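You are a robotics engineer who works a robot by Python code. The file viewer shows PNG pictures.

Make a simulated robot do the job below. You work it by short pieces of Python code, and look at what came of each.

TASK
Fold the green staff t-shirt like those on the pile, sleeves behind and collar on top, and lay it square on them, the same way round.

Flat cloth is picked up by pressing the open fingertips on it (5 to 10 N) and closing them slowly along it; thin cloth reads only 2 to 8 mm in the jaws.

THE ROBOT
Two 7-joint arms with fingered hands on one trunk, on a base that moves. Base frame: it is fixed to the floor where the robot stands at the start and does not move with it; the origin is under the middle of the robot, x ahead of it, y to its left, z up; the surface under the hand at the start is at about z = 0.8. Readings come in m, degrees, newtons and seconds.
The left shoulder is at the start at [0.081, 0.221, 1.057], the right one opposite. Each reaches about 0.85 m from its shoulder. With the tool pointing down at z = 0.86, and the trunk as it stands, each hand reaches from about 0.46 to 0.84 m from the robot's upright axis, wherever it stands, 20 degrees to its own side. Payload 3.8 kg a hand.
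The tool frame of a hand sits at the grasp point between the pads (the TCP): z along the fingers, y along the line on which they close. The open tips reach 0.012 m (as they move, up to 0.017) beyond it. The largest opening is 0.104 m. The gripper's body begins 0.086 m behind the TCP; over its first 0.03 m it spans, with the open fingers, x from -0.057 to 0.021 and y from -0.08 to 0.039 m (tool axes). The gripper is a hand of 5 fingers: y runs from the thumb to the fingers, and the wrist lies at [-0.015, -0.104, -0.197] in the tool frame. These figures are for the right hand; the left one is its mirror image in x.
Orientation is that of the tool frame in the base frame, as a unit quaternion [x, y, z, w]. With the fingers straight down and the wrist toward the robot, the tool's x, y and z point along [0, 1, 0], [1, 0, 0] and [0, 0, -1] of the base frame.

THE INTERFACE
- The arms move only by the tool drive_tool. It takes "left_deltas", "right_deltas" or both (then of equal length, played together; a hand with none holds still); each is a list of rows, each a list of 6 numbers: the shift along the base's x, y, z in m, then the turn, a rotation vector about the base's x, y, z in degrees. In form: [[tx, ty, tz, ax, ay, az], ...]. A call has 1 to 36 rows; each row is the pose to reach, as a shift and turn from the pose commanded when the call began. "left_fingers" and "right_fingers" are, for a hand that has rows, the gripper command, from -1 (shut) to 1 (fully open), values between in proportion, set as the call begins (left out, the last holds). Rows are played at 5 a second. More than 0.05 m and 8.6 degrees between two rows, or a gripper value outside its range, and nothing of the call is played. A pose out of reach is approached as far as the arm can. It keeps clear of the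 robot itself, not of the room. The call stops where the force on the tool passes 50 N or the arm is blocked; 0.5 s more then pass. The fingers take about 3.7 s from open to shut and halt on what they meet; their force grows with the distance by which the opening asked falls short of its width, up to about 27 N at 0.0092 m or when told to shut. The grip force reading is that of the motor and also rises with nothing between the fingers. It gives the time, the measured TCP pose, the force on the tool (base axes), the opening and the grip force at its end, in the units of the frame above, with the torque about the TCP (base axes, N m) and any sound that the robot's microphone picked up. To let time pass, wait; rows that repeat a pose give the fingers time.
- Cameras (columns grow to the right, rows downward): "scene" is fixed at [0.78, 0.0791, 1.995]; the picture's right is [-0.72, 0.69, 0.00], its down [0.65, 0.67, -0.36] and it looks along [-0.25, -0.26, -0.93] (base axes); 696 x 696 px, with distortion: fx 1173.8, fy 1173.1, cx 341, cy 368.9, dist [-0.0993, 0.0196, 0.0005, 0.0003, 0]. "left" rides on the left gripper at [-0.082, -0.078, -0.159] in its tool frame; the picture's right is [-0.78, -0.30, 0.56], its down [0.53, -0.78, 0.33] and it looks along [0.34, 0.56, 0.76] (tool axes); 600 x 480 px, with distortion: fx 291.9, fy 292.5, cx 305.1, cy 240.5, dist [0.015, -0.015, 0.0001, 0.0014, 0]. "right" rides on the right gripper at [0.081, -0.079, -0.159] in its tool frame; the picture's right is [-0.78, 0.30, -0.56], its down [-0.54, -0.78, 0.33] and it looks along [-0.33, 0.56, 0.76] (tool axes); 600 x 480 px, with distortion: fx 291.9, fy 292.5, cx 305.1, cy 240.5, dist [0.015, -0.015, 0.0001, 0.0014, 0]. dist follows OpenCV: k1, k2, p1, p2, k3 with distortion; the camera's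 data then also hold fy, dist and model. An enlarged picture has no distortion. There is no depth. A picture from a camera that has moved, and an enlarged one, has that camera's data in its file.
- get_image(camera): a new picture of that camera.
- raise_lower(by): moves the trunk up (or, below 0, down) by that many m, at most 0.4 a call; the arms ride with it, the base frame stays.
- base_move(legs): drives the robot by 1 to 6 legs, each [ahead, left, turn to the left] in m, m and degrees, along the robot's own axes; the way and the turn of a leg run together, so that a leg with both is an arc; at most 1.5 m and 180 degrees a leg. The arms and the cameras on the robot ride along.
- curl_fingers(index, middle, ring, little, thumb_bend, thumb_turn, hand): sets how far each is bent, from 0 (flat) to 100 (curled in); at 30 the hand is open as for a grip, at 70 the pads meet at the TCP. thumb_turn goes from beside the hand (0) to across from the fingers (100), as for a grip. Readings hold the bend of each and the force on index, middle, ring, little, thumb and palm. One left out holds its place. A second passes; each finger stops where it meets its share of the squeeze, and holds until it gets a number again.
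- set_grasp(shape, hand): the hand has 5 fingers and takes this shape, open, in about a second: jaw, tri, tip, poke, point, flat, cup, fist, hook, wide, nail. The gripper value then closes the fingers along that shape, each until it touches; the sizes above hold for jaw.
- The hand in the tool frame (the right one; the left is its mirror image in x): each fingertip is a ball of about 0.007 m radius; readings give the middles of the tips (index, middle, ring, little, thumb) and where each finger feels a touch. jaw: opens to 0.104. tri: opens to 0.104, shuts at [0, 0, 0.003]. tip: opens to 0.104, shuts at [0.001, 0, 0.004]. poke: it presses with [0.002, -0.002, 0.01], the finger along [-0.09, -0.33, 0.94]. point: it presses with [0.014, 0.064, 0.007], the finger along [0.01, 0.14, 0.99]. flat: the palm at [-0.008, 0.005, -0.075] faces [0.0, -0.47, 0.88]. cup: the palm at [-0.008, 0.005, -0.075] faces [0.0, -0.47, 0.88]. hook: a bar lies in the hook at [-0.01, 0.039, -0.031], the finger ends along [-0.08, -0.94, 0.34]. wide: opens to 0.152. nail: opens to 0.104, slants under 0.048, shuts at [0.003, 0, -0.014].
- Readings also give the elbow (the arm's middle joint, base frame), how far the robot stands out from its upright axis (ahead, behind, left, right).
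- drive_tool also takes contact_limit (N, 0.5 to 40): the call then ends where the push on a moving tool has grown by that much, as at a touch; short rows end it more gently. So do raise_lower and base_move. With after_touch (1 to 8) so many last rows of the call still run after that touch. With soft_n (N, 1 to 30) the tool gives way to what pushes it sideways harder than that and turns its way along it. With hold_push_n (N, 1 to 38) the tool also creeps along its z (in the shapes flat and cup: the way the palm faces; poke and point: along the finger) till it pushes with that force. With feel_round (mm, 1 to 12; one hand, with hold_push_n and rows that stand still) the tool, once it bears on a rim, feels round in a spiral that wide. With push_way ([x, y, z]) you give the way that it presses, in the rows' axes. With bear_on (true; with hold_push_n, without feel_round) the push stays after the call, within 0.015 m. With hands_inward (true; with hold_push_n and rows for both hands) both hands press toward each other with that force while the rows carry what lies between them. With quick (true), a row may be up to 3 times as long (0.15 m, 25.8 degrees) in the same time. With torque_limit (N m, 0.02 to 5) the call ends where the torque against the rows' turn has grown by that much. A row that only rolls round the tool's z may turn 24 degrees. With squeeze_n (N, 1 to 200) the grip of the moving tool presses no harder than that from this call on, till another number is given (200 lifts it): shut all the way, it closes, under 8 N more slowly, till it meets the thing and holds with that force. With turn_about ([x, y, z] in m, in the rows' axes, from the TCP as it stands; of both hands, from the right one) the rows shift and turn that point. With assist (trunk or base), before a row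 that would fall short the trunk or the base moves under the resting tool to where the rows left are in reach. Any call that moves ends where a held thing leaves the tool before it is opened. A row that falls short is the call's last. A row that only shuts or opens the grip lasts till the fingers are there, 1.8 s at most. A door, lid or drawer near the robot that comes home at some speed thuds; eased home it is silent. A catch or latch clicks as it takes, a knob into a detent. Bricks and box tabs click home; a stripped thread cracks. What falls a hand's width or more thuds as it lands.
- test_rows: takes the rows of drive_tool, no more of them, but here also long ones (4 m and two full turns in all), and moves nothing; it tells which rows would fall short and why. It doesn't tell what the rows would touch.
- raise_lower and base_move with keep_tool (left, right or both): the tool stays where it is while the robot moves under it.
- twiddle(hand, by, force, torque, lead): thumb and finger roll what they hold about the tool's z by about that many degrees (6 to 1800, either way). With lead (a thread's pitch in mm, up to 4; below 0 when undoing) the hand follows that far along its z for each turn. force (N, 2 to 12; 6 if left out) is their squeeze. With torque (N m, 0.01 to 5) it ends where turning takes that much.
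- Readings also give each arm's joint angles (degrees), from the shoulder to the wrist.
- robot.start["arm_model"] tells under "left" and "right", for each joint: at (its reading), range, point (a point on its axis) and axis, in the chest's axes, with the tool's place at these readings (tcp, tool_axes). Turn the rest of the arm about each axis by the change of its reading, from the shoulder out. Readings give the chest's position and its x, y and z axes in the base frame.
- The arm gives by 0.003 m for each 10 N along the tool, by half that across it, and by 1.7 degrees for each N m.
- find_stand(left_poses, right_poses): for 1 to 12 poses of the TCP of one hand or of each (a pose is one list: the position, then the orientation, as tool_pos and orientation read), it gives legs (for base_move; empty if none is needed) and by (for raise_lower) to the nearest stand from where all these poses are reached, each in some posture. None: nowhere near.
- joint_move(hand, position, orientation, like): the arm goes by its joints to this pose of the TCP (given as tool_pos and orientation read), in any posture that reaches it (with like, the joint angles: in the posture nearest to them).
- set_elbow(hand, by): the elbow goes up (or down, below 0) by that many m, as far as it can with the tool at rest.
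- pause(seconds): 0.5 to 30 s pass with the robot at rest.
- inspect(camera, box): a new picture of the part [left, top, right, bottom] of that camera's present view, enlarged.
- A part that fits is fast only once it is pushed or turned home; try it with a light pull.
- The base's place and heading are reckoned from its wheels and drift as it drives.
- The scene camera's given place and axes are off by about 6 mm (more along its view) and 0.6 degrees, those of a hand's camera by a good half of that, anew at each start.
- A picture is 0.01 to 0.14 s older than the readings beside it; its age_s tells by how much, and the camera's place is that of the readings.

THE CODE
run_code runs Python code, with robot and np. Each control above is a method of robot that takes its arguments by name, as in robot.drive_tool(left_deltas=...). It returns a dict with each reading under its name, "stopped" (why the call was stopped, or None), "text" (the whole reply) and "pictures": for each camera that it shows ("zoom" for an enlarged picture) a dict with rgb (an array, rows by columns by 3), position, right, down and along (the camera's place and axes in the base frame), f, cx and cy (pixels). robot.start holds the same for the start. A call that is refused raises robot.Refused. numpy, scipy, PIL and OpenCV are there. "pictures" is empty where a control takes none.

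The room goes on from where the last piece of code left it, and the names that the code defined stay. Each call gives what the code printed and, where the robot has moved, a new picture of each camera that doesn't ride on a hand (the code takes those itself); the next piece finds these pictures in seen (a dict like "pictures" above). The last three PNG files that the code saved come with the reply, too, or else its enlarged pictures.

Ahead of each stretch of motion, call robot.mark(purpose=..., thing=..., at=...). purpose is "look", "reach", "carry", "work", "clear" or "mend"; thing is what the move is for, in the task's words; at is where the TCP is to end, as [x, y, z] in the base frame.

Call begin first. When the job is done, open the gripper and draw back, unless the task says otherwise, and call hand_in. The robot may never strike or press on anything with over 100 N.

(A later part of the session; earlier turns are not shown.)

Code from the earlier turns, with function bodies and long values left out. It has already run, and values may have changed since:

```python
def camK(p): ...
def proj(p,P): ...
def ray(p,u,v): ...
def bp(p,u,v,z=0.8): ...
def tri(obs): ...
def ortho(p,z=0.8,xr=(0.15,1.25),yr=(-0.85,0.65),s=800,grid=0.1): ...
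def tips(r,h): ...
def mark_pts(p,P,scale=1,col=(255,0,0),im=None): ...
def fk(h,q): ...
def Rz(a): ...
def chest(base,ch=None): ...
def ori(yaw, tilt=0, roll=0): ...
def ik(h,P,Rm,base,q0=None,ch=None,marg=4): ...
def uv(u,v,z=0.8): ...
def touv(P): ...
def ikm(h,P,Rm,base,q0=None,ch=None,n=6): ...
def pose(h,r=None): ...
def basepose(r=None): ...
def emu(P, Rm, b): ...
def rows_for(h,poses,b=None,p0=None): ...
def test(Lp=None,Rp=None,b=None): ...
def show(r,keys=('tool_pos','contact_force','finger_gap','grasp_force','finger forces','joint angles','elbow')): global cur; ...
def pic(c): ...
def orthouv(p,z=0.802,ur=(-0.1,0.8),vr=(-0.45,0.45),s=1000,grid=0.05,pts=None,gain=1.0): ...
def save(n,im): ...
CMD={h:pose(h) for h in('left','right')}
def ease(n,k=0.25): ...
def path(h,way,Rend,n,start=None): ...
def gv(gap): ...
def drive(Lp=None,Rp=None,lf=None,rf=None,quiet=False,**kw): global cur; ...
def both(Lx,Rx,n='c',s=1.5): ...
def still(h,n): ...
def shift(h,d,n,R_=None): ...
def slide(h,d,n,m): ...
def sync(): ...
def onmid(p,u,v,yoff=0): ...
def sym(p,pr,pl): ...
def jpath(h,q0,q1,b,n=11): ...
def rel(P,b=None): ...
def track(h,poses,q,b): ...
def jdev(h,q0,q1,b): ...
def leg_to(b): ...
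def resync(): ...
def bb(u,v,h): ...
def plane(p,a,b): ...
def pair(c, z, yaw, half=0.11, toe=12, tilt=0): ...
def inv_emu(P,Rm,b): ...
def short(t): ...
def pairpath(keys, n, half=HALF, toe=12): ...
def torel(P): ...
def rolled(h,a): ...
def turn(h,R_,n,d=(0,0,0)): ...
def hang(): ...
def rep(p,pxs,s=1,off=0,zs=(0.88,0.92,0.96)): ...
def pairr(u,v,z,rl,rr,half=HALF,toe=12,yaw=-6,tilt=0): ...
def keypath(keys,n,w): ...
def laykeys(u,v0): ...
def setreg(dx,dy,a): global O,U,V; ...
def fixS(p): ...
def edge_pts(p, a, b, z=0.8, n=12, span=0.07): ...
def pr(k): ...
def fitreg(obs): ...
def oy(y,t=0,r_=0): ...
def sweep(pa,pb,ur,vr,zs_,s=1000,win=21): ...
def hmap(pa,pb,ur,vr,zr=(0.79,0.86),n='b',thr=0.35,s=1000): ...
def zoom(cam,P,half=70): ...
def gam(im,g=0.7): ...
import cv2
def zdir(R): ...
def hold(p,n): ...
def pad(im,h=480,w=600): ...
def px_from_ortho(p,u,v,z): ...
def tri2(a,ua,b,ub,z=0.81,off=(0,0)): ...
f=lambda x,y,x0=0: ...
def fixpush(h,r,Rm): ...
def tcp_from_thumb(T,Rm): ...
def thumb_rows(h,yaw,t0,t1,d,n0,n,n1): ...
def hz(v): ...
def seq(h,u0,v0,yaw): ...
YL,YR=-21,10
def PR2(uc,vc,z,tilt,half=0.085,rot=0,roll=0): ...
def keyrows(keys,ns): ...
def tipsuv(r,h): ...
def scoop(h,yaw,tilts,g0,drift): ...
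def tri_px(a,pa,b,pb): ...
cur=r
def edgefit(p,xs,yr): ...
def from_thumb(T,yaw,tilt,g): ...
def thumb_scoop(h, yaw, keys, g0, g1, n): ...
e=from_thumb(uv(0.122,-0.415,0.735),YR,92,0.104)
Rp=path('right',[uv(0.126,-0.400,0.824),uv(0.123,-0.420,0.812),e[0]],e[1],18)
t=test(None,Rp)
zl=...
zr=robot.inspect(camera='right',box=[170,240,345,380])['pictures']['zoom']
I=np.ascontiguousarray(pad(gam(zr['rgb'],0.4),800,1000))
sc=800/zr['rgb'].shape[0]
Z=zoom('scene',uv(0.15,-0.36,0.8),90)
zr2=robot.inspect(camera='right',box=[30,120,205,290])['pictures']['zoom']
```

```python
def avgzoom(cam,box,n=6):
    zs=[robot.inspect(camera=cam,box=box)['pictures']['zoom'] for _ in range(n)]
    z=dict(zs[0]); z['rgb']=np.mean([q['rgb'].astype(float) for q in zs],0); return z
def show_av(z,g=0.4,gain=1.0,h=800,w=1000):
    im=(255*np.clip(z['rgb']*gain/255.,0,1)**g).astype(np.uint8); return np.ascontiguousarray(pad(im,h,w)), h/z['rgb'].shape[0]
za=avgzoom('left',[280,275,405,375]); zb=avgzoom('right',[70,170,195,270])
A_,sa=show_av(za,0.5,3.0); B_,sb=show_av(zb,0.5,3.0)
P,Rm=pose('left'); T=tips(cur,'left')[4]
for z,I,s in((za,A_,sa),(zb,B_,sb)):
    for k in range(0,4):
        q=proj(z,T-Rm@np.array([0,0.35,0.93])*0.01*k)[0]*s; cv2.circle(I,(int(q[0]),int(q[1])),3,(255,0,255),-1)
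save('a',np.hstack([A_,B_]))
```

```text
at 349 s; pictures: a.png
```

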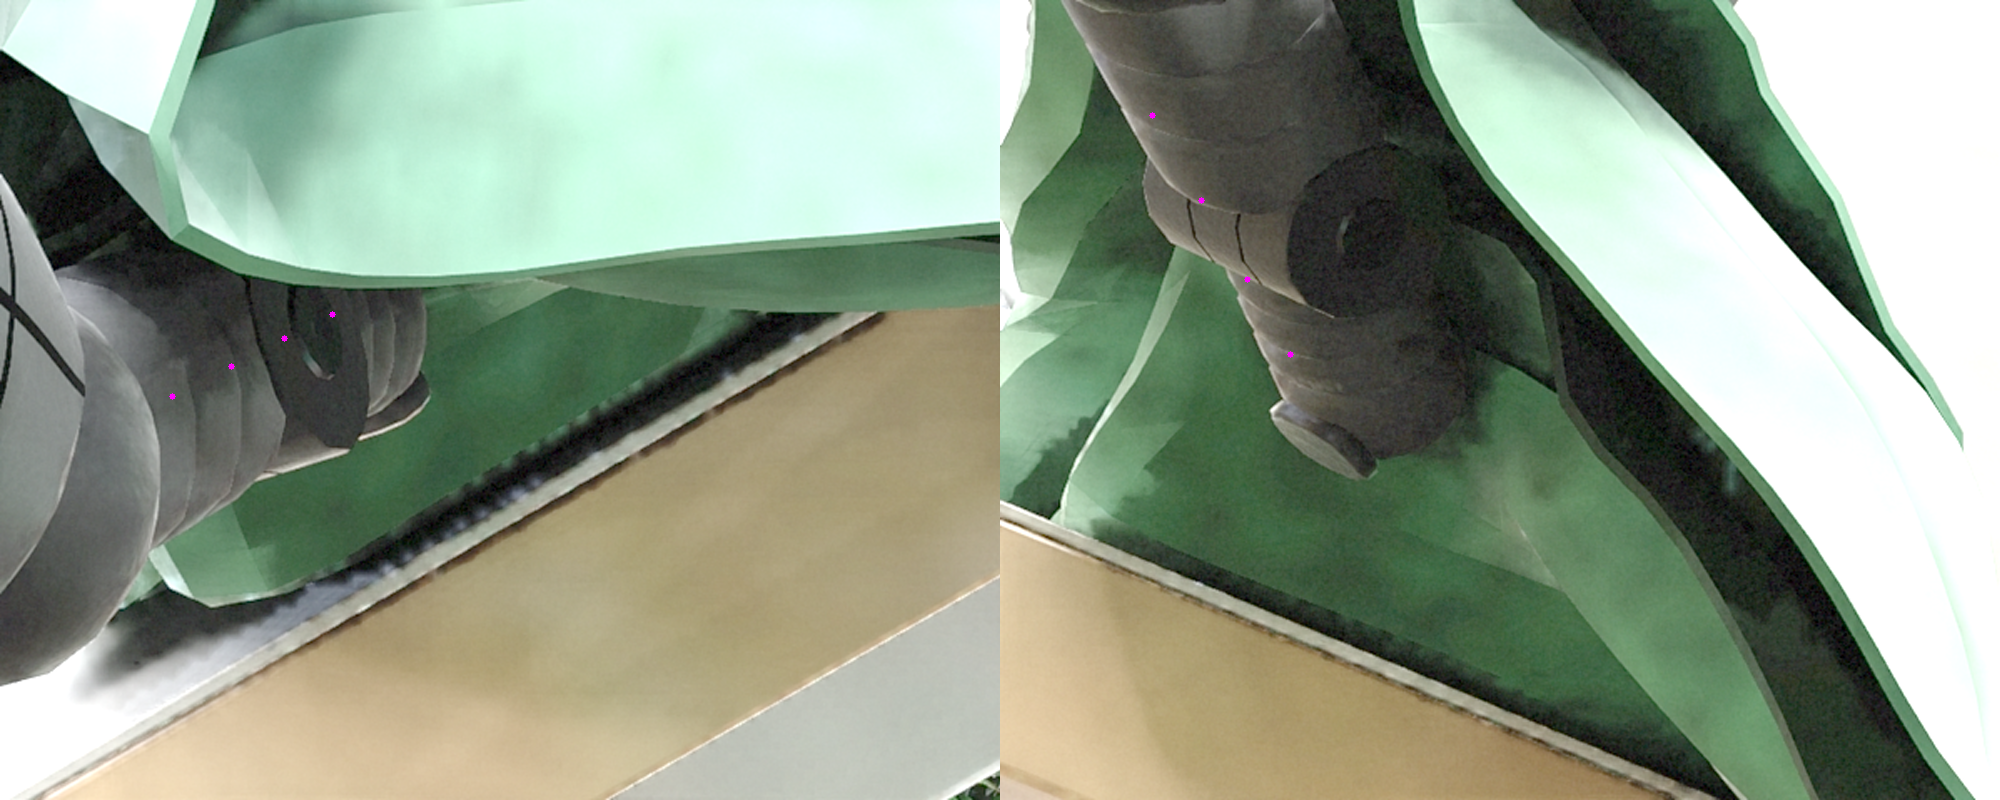

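```python
e=from_thumb(uv(0.128,-0.425,0.715),YR,100,0.104)
Rp=path('right',[e[0]],e[1],8)
Lp=path('left',[uv(0.289,-0.411,0.822)],CMD['left'][1],8)
t=test(Lp,Rp); print(t)
if t.startswith('every'):
    robot.mark(purpose='mend',thing='green staff t-shirt (regrip under the hem)',at=[float(x) for x in Lp[-1][0]])
    r=drive(Lp,Rp)
    print(tipsuv(r,'right'))
    L,R,S=hang()
    zr=avgzoom('right',[120,210,345,390],3); I,sc=show_av(zr,0.5,2.0)
    for u in np.arange(0.06,0.24,0.02):
        for z,c in ((0.735,(255,0,0)),(0.755,(255,255,0))):
            q=proj(zr,uv(u,-0.378,z))[0]*sc; cv2.circle(I,(int(q[0]),int(q[1])),3,c,-1); cv2.putText(I,f'{u:.2f}',(int(q[0])+3,int(q[1])),0,0.4,c,1)
    Z=zoom('scene',uv(0.2,-0.33,0.8),170)
    save('a',np.hstack([I,pad(gam(orthouv(Z,0.81,(0.0,0.42),(-0.48,-0.1),2100,0.05),0.7),800,900)]))
```

```text
every row is in reach
t 351.3 stopped None base [-0.2091, -0.2193, -4.6] chest [-0.1655, -0.2216, 1.0682]
left {'tool_pos': [0.2681, -0.1812, 0.8233], 'contact_force': [0.5, 0.5, 1.0], 'finger_gap': 0.0, 'grasp_force': 26.6, 'finger forces': [0.0, 0.0, 0.0, 0.1, 0.1, 0.0], 'joint angles': [56.5, 58.0, -96.4, 130.9, -70.4, -72.0, 111.1], 'elbow': [0.0289, 0.217, 0.9231]}
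   uv [ 0.289 -0.412]
right {'tool_pos': [0.2274, -0.3435, 0.7748], 'contact_force': [0.8, -0.7, -0.3], 'finger_gap': 0.1014, 'grasp_force': 0.1, 'finger forces': [0.0, 0.0, 0.0, 0.0, 0.0, 0.0], 'joint angles': [50.2, 40.2, -103.9, 93.1, -107.3, -101.9, 133.7], 'elbow': [-0.0249, -0.6221, 0.8591]}
   uv [ 0.124 -0.438]
  NOTE ["left joints allow a turn about the tool's z of: [80.0, -170.0]", "right joints allow a turn about the tool's z of: [50.0, -120.0]"]
[(np.float64(0.128), np.float64(-0.447), np.float64(0.8338)), (np.float64(0.112), np.float64(-0.441), np.float64(0.8325)), (np.float64(0.096), np.float64(-0.44), np.float64(0.8331)), (np.float64(0.076), np.float64(-0.451), np.float64(0.8257)), (np.float64(0.128), np.float64(-0.427), np.float64(0.716))]
at 352 s; pictures: scene, c.png, a.png
```

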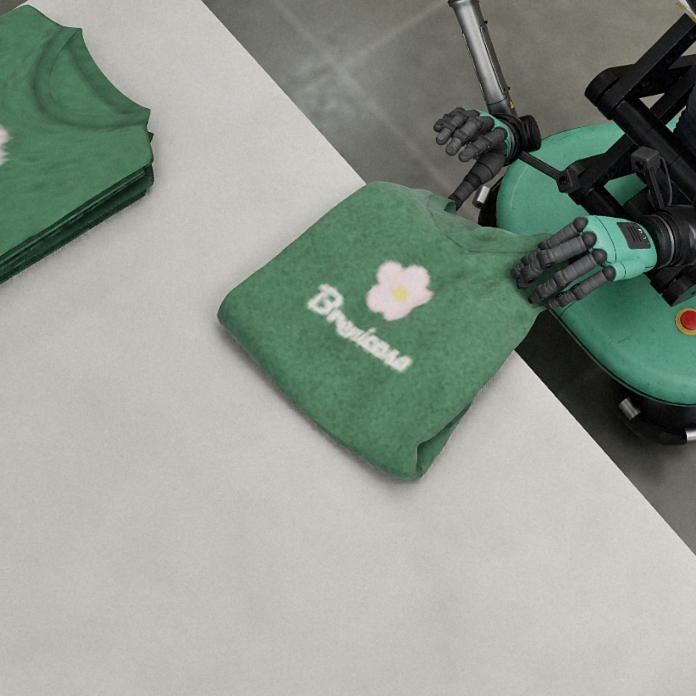

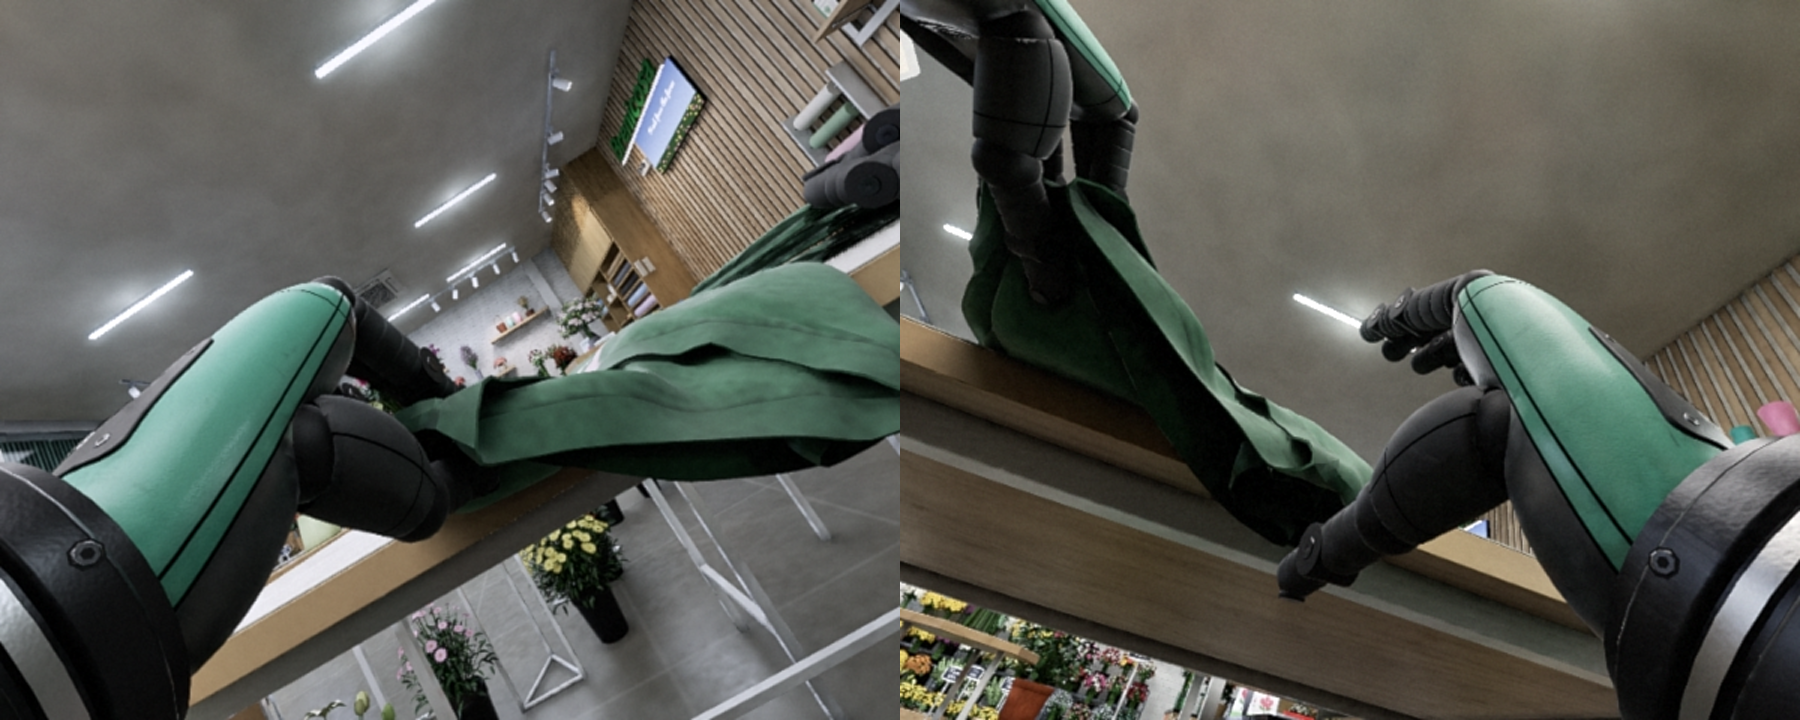

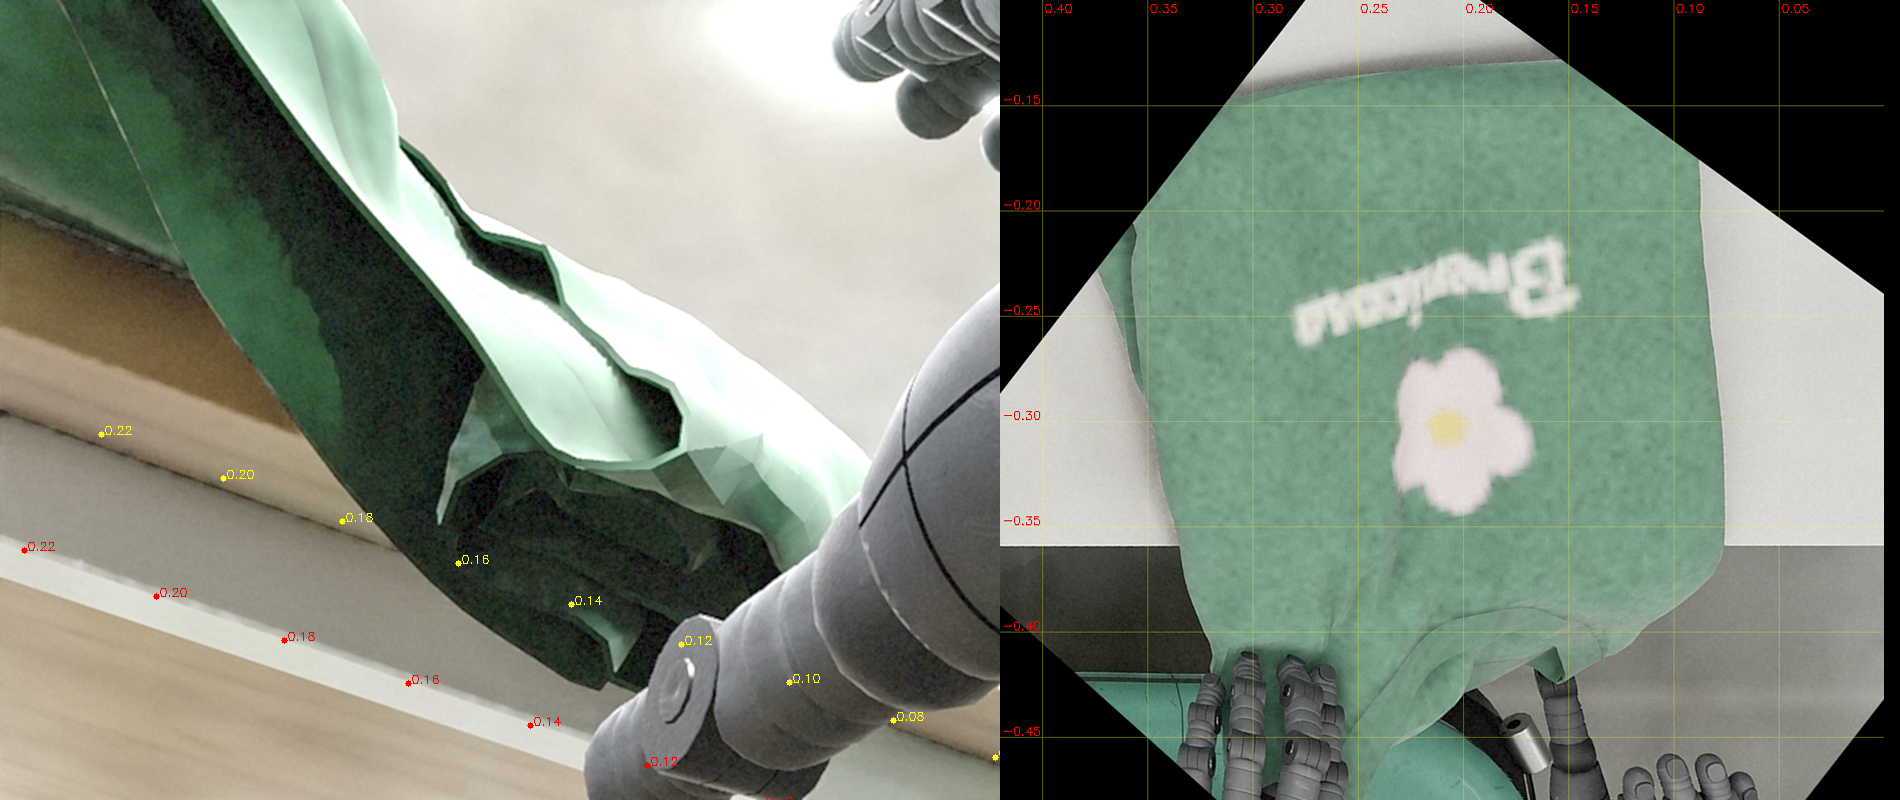

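```python
print(cur['clock'], touv(CMD['right'][0]), CMD['right'][0][2], touv(pose('right')[0]))
e=from_thumb(uv(0.135,-0.353,0.721),YR,101,0.104)
Rp=path('right',[e[0]],e[1],7)
t=test(None,Rp); print(t)
if t.startswith('every'):
    robot.mark(purpose='mend',thing='green staff t-shirt (regrip under the hem)',at=[float(x) for x in Rp[-1][0]])
    r=drive(None,Rp)
    print(tipsuv(r,'right'))
    L,R,S=hang()
    zr=avgzoom('right',[145,220,370,400],3); I,sc=show_av(zr,0.5,2.5)
    for u in np.arange(0.06,0.24,0.02):
        for z,c in ((0.735,(255,0,0)),(0.755,(255,255,0))):
            q=proj(zr,uv(u,-0.378,z))[0]*sc; cv2.circle(I,(int(q[0]),int(q[1])),3,c,-1); cv2.putText(I,f'{u:.2f}',(int(q[0])+3,int(q[1])),0,0.4,c,1)
    save('a',I)
```

```text
351.3 [ 0.124 -0.438] 0.7735675206477317 [ 0.124 -0.438]
every row is in reach
t 353.9 stopped None base [-0.2091, -0.2193, -4.6] chest [-0.1655, -0.2216, 1.0682]
left {'tool_pos': [0.2682, -0.1814, 0.8231], 'contact_force': [0.5, 0.5, 1.1], 'finger_gap': 0.0, 'grasp_force': 27.3, 'finger forces': [0.0, 0.0, 0.1, 0.1, 0.0, 0.0], 'joint angles': [56.4, 57.9, -96.4, 130.8, -70.4, -72.0, 111.1], 'elbow': [0.0289, 0.216, 0.9231]}
   uv [ 0.289 -0.412]
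right {'tool_pos': [0.2985, -0.3429, 0.7806], 'contact_force': [1.0, -0.6, -0.4], 'finger_gap': 0.1014, 'grasp_force': 0.1, 'finger forces': [0.0, 0.1, 0.0, 0.0, 0.0, 0.0], 'joint angles': [54.0, 35.1, -99.5, 83.2, -103.0, -97.3, 140.8], 'elbow': [0.0009, -0.6019, 0.8592]}
   uv [ 0.131 -0.367]
  NOTE ["right joints allow a turn about the tool's z of: [40.0, -110.0]"]
[(np.float64(0.135), np.float64(-0.378), np.float64(0.8395)), (np.float64(0.119), np.float64(-0.371), np.float64(0.8382)), (np.float64(0.102), np.float64(-0.37), np.float64(0.8387)), (np.float64(0.083), np.float64(-0.381), np.float64(0.8311)), (np.float64(0.135), np.float64(-0.355), np.float64(0.722))]
at 354 s; pictures: scene, c.png, a.png
```

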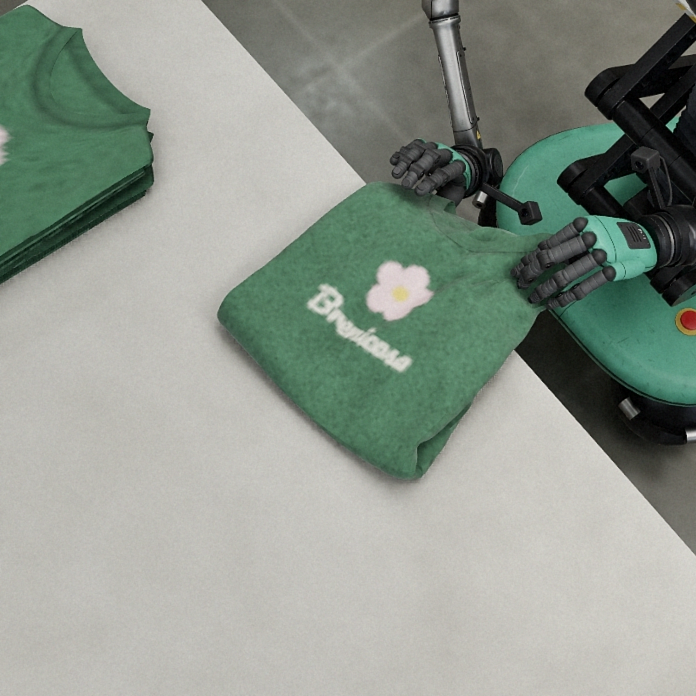

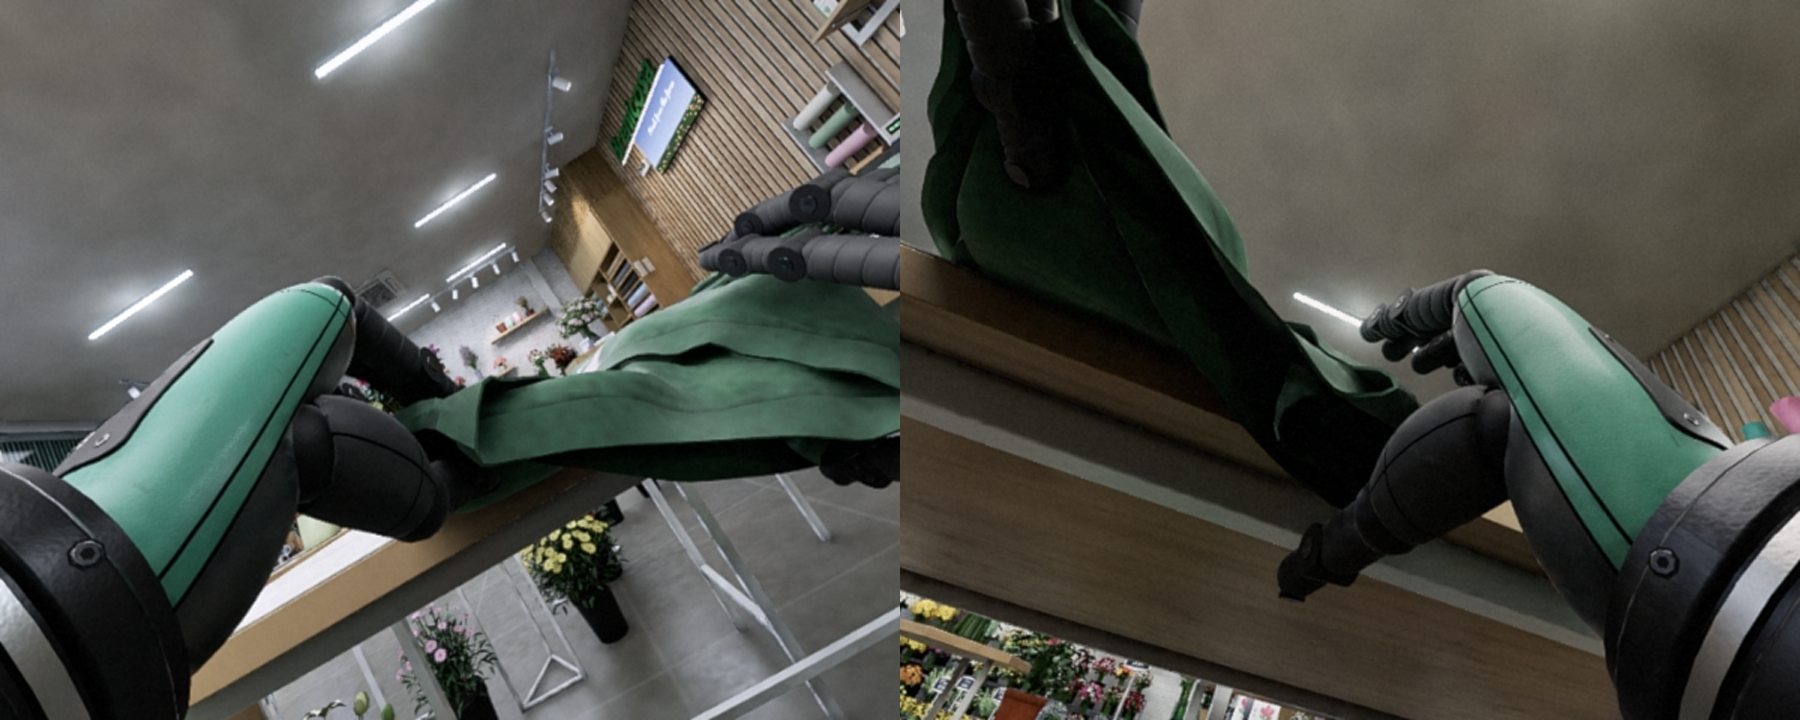

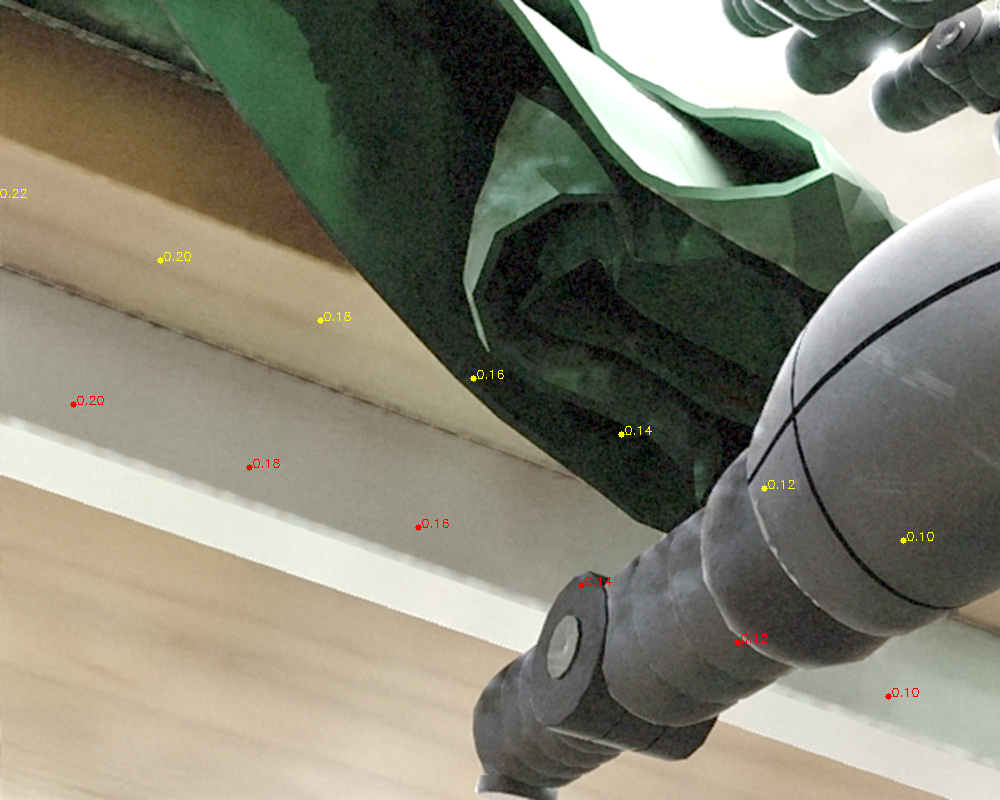

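```python
Rp=thumb_scoop('right',YR,[(0.135,-0.353,0.721,101),(0.149,-0.348,0.731,101),(0.153,-0.353,0.744,99),(0.150,-0.370,0.758,95),(0.146,-0.384,0.775,91),(0.142,-0.389,0.795,87),(0.139,-0.388,0.810,83)],0.104,0.04,12)
t=test(None,Rp); print(t)
if t.startswith('every'):
    robot.mark(purpose='mend',thing='green staff t-shirt (regrip under the hem)',at=[float(x) for x in Rp[-1][0]])
    r=drive(None,Rp,rf=gv(0.04))
    print(tipsuv(r,'right'))
    L,R,S=hang()
    A_,_=show_av(avgzoom('left',[400,170,600,330],3),0.5,2.0); B_,_=show_av(avgzoom('right',[170,240,345,380],3),0.5,2.5)
    save('a',np.hstack([A_,B_]))
```

```text
every row is in reach
t 356.8 stopped stopped in row 12 (right hand): the held thing left the tool; the commanded pose is now the measured one base [-0.2091, -0.2193, -4.6] chest [-0.1658, -0.2215, 1.0687]
left {'tool_pos': [0.2681, -0.1813, 0.8231], 'contact_force': [0.3, 0.6, 1.1], 'finger_gap': 0.0, 'grasp_force': 26.8, 'finger forces': [0.1, 0.0, 0.0, 0.0, 0.0, 0.0], 'joint angles': [56.4, 57.9, -96.4, 130.7, -70.5, -72.0, 111.2], 'elbow': [0.0289, 0.216, 0.9231]}
   uv [ 0.289 -0.412]
right {'tool_pos': [0.2784, -0.3328, 0.8397], 'contact_force': [0.6, -0.6, -0.3], 'finger_gap': 0.0359, 'grasp_force': 0.1, 'finger forces': [0.0, 0.0, 0.0, 0.1, 0.1, 0.0], 'joint angles': [57.9, 50.8, -98.5, 116.5, -88.2, -80.2, 123.4], 'elbow': [-0.0239, -0.6639, 0.9061]}
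   uv [ 0.139 -0.388]
  NOTE ["right joints allow a turn about the tool's z of: [160.0, -90.0]", 'stopped in row 12 (right hand): the held thing left the tool; the commanded pose is now the measured one']
[(np.float64(0.146), np.float64(-0.383), np.float64(0.865)), (np.float64(0.131), np.float64(-0.378), np.float64(0.8647)), (np.float64(0.114), np.float64(-0.378), np.float64(0.8626)), (np.float64(0.095), np.float64(-0.384), np.float64(0.8693)), (np.float64(0.139), np.float64(-0.389), np.float64(0.8101))]
at 358 s; pictures: scene, c.png, a.png
```

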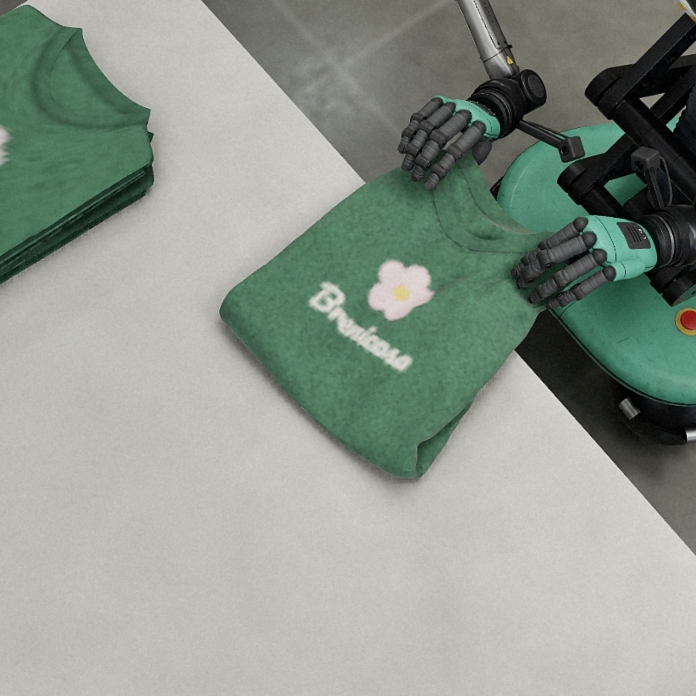

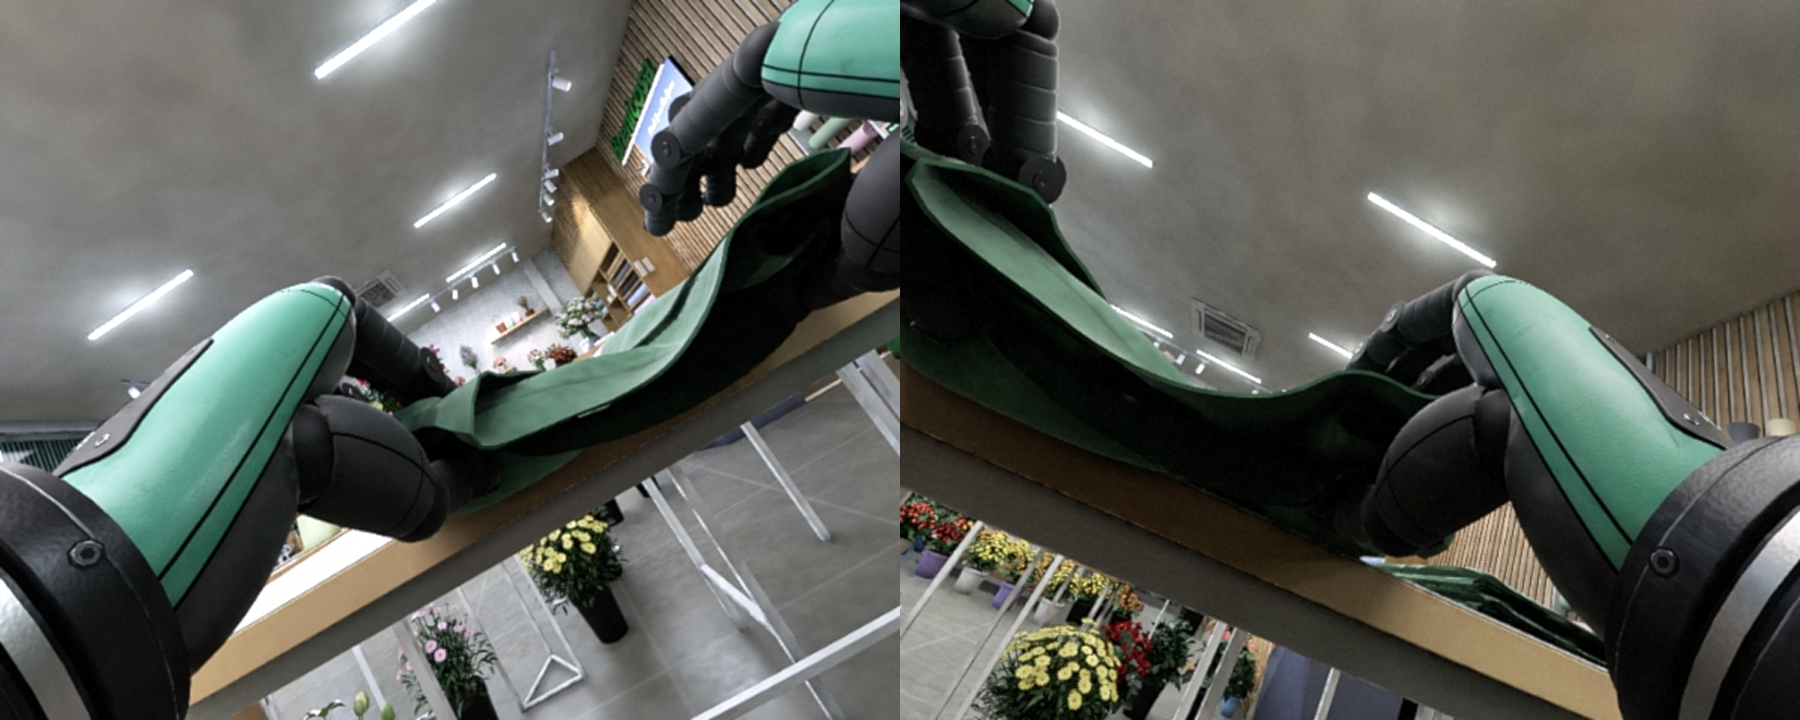

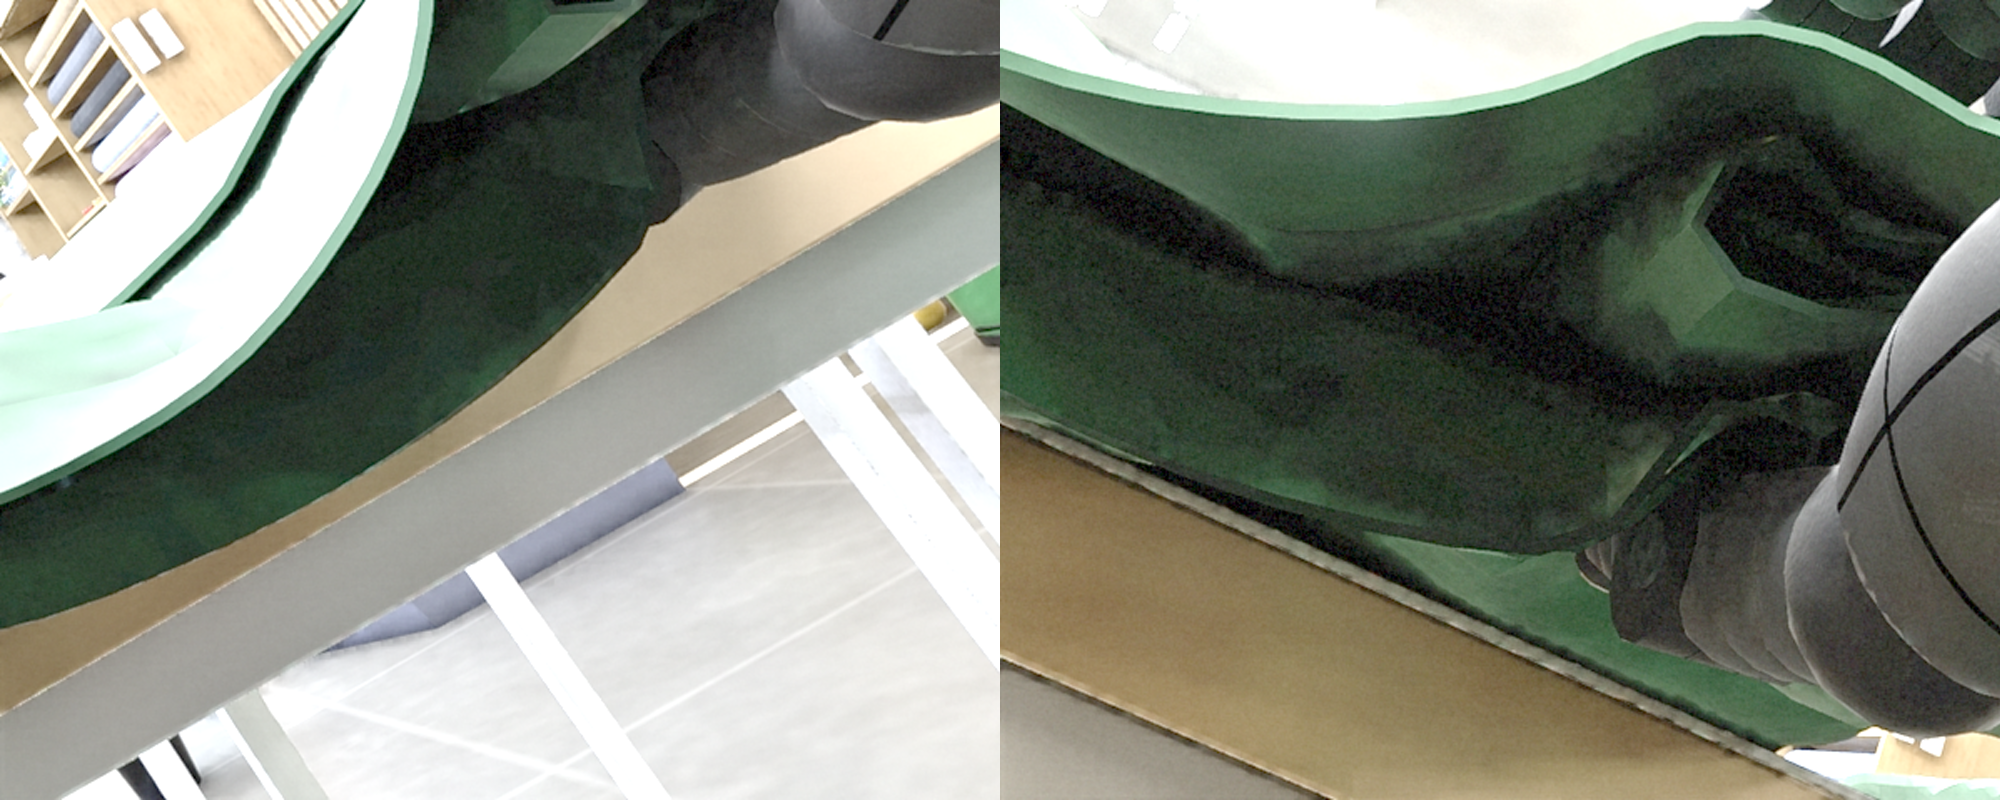

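```python
ks=[(-0.382,0.808,83),(-0.376,0.809,82),(-0.375,0.811,80),(-0.376,0.813,77),(-0.378,0.815,74),(-0.380,0.817,71),(-0.382,0.818,68),(-0.383,0.818,66),(-0.383,0.818,65),(-0.383,0.818,65)]
Rp=[from_thumb(uv(0.138,v,z),YR,tl,max(0.004,0.04-0.0056*(k+1))) for k,(v,z,tl) in enumerate(ks)]
t=test(None,Rp); print(t)
if t.startswith('every'):
    r=drive(None,Rp,rf=-1.0)
    print(tipsuv(r,'right'))
    L,R,S=hang()
    A_,_=show_av(avgzoom('left',[425,130,600,270],3),0.5,2.5); B_,_=show_av(avgzoom('right',[190,250,340,370],3),0.5,2.5)
    save('a',np.hstack([A_,B_]))
```

```text
every row is in reach
t 359.8 stopped None base [-0.2091, -0.2193, -4.6] chest [-0.1658, -0.2216, 1.0687]
left {'tool_pos': [0.2681, -0.1813, 0.8231], 'contact_force': [0.2, 0.7, 0.9], 'finger_gap': 0.0, 'grasp_force': 27.0, 'finger forces': [0.1, 0.1, 0.1, 0.0, 0.1, 0.1], 'joint angles': [56.4, 57.9, -96.4, 130.7, -70.5, -72.0, 111.2], 'elbow': [0.0289, 0.2162, 0.924]}
   uv [ 0.289 -0.412]
right {'tool_pos': [0.2851, -0.3337, 0.8289], 'contact_force': [0.7, -0.4, 0.1], 'finger_gap': 0.0, 'grasp_force': 27.4, 'finger forces': [0.1, 0.0, 0.0, 0.0, 0.0, 0.1], 'joint angles': [59.8, 56.6, -94.9, 127.6, -67.0, -68.6, 112.6], 'elbow': [-0.035, -0.6832, 0.9279]}
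   uv [ 0.139 -0.381]
  NOTE ["right joints allow a turn about the tool's z of: [170.0, -110.0]"]
[(np.float64(0.147), np.float64(-0.377), np.float64(0.8319)), (np.float64(0.129), np.float64(-0.373), np.float64(0.8317)), (np.float64(0.112), np.float64(-0.373), np.float64(0.8292)), (np.float64(0.095), np.float64(-0.379), np.float64(0.8354)), (np.float64(0.139), np.float64(-0.384), np.float64(0.8136))]
at 360 s; pictures: scene, c.png, a.png
```

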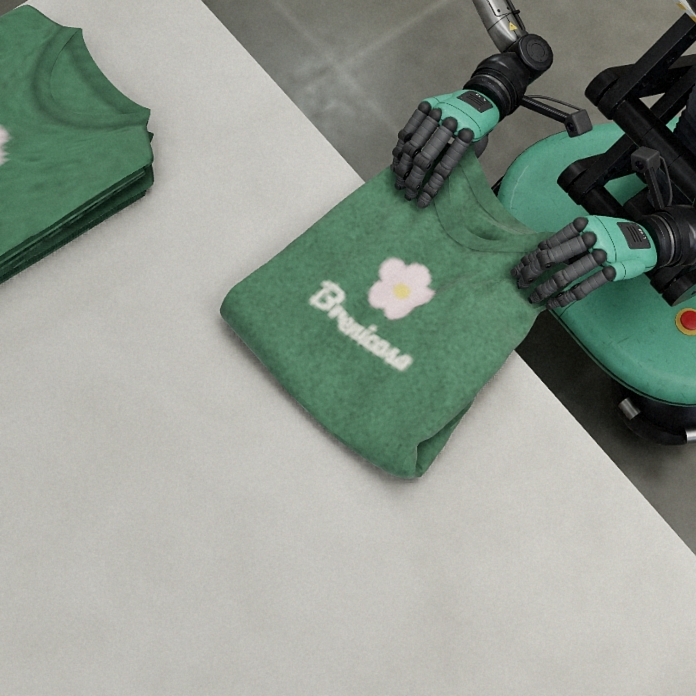

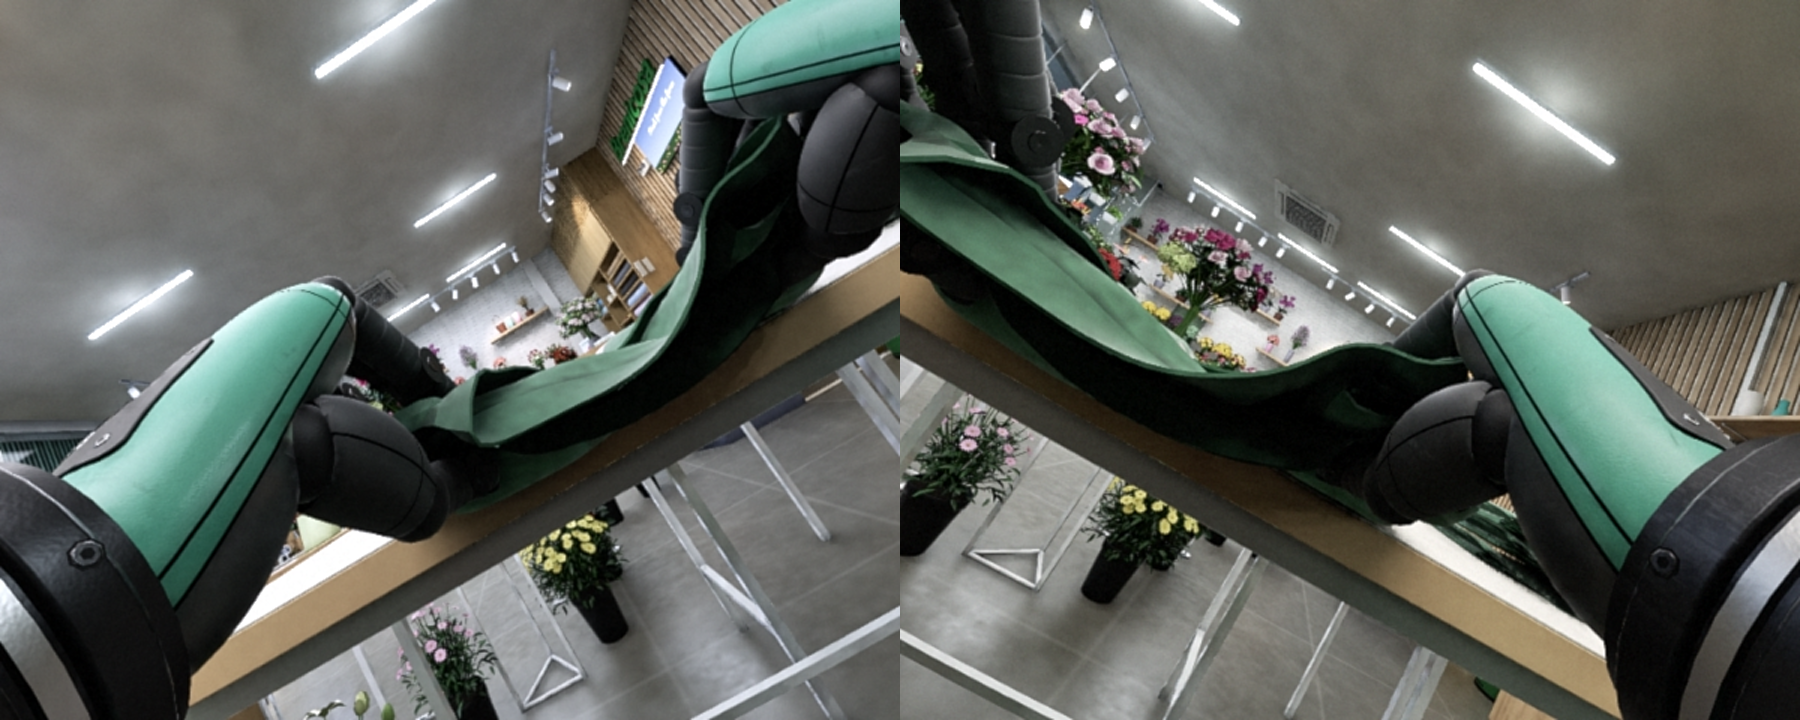

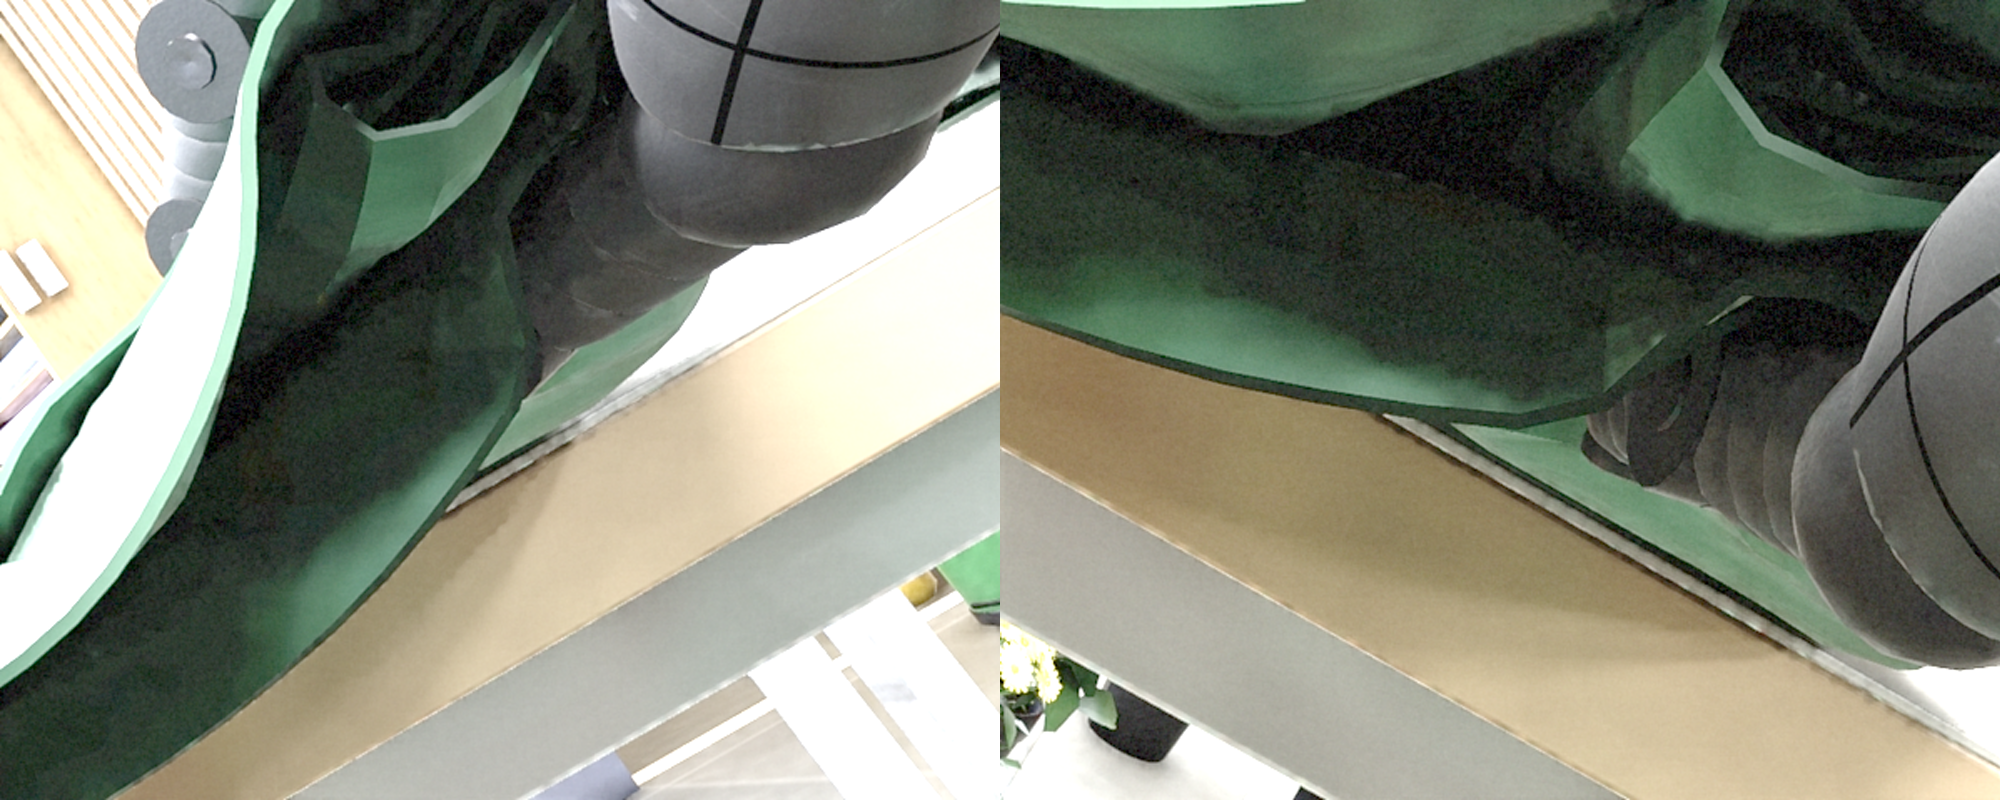

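```python
e=from_thumb(uv(0.283,-0.43,0.714),YL,100,0.104)
Lp=path('left',[uv(0.289,-0.437,0.812),uv(0.288,-0.450,0.79),e[0]],e[1],18)
t=test(Lp,None); print(t, touv(e[0]), e[0][2])
if t.startswith('every'):
    robot.mark(purpose='mend',thing='green staff t-shirt (regrip under the hem)',at=[float(x) for x in Lp[-1][0]])
    r=drive(Lp,None,lf=1.0)
    print(tipsuv(r,'left'))
    L,R,S=hang()
    zl=avgzoom('left',[260,220,485,400],3); I,sc=show_av(zl,0.5,2.2)
    for u in np.arange(0.18,0.36,0.02):
        for z,c in ((0.735,(255,0,0)),(0.755,(255,255,0))):
            q=proj(zl,uv(u,-0.378,z))[0]*sc; cv2.circle(I,(int(q[0]),int(q[1])),3,c,-1); cv2.putText(I,f'{u:.2f}',(int(q[0])+3,int(q[1])),0,0.4,c,1)
    Z=zoom('scene',uv(0.22,-0.33,0.8),170)
    save('a',np.hstack([I,pad(gam(orthouv(Z,0.81,(0.0,0.42),(-0.48,-0.1),2100,0.05),0.7),800,900)]))
```

```text
every row is in reach [ 0.286 -0.443] 0.7725675206477316
t 364.1 stopped None base [-0.2091, -0.2193, -4.6] chest [-0.1658, -0.2216, 1.0687]
left {'tool_pos': [0.236, -0.1809, 0.774], 'contact_force': [0.7, 0.7, 1.9], 'finger_gap': 0.0958, 'grasp_force': 0.1, 'finger forces': [0.0, 0.0, 0.1, 0.0, 0.1, 0.1], 'joint angles': [46.5, 38.1, -100.1, 92.2, -109.6, -100.5, 132.2], 'elbow': [0.0322, 0.1421, 0.8471]}
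   uv [ 0.287 -0.444]
right {'tool_pos': [0.285, -0.3336, 0.8287], 'contact_force': [0.8, -0.5, -0.1], 'finger_gap': 0.0, 'grasp_force': 27.2, 'finger forces': [0.0, 0.0, 0.0, 0.0, 0.0, 0.1], 'joint angles': [59.7, 56.5, -94.9, 127.5, -67.0, -68.6, 112.6], 'elbow': [-0.035, -0.6832, 0.9271]}
   uv [ 0.139 -0.382]
  NOTE ["left joints allow a turn about the tool's z of: [110.0, -50.0]"]
[(np.float64(0.283), np.float64(-0.453), np.float64(0.8332)), (np.float64(0.299), np.float64(-0.446), np.float64(0.8328)), (np.float64(0.316), np.float64(-0.447), np.float64(0.833)), (np.float64(0.336), np.float64(-0.459), np.float64(0.8257)), (np.float64(0.284), np.float64(-0.432), np.float64(0.7153))]
at 366 s; pictures: scene, c.png, a.png
```

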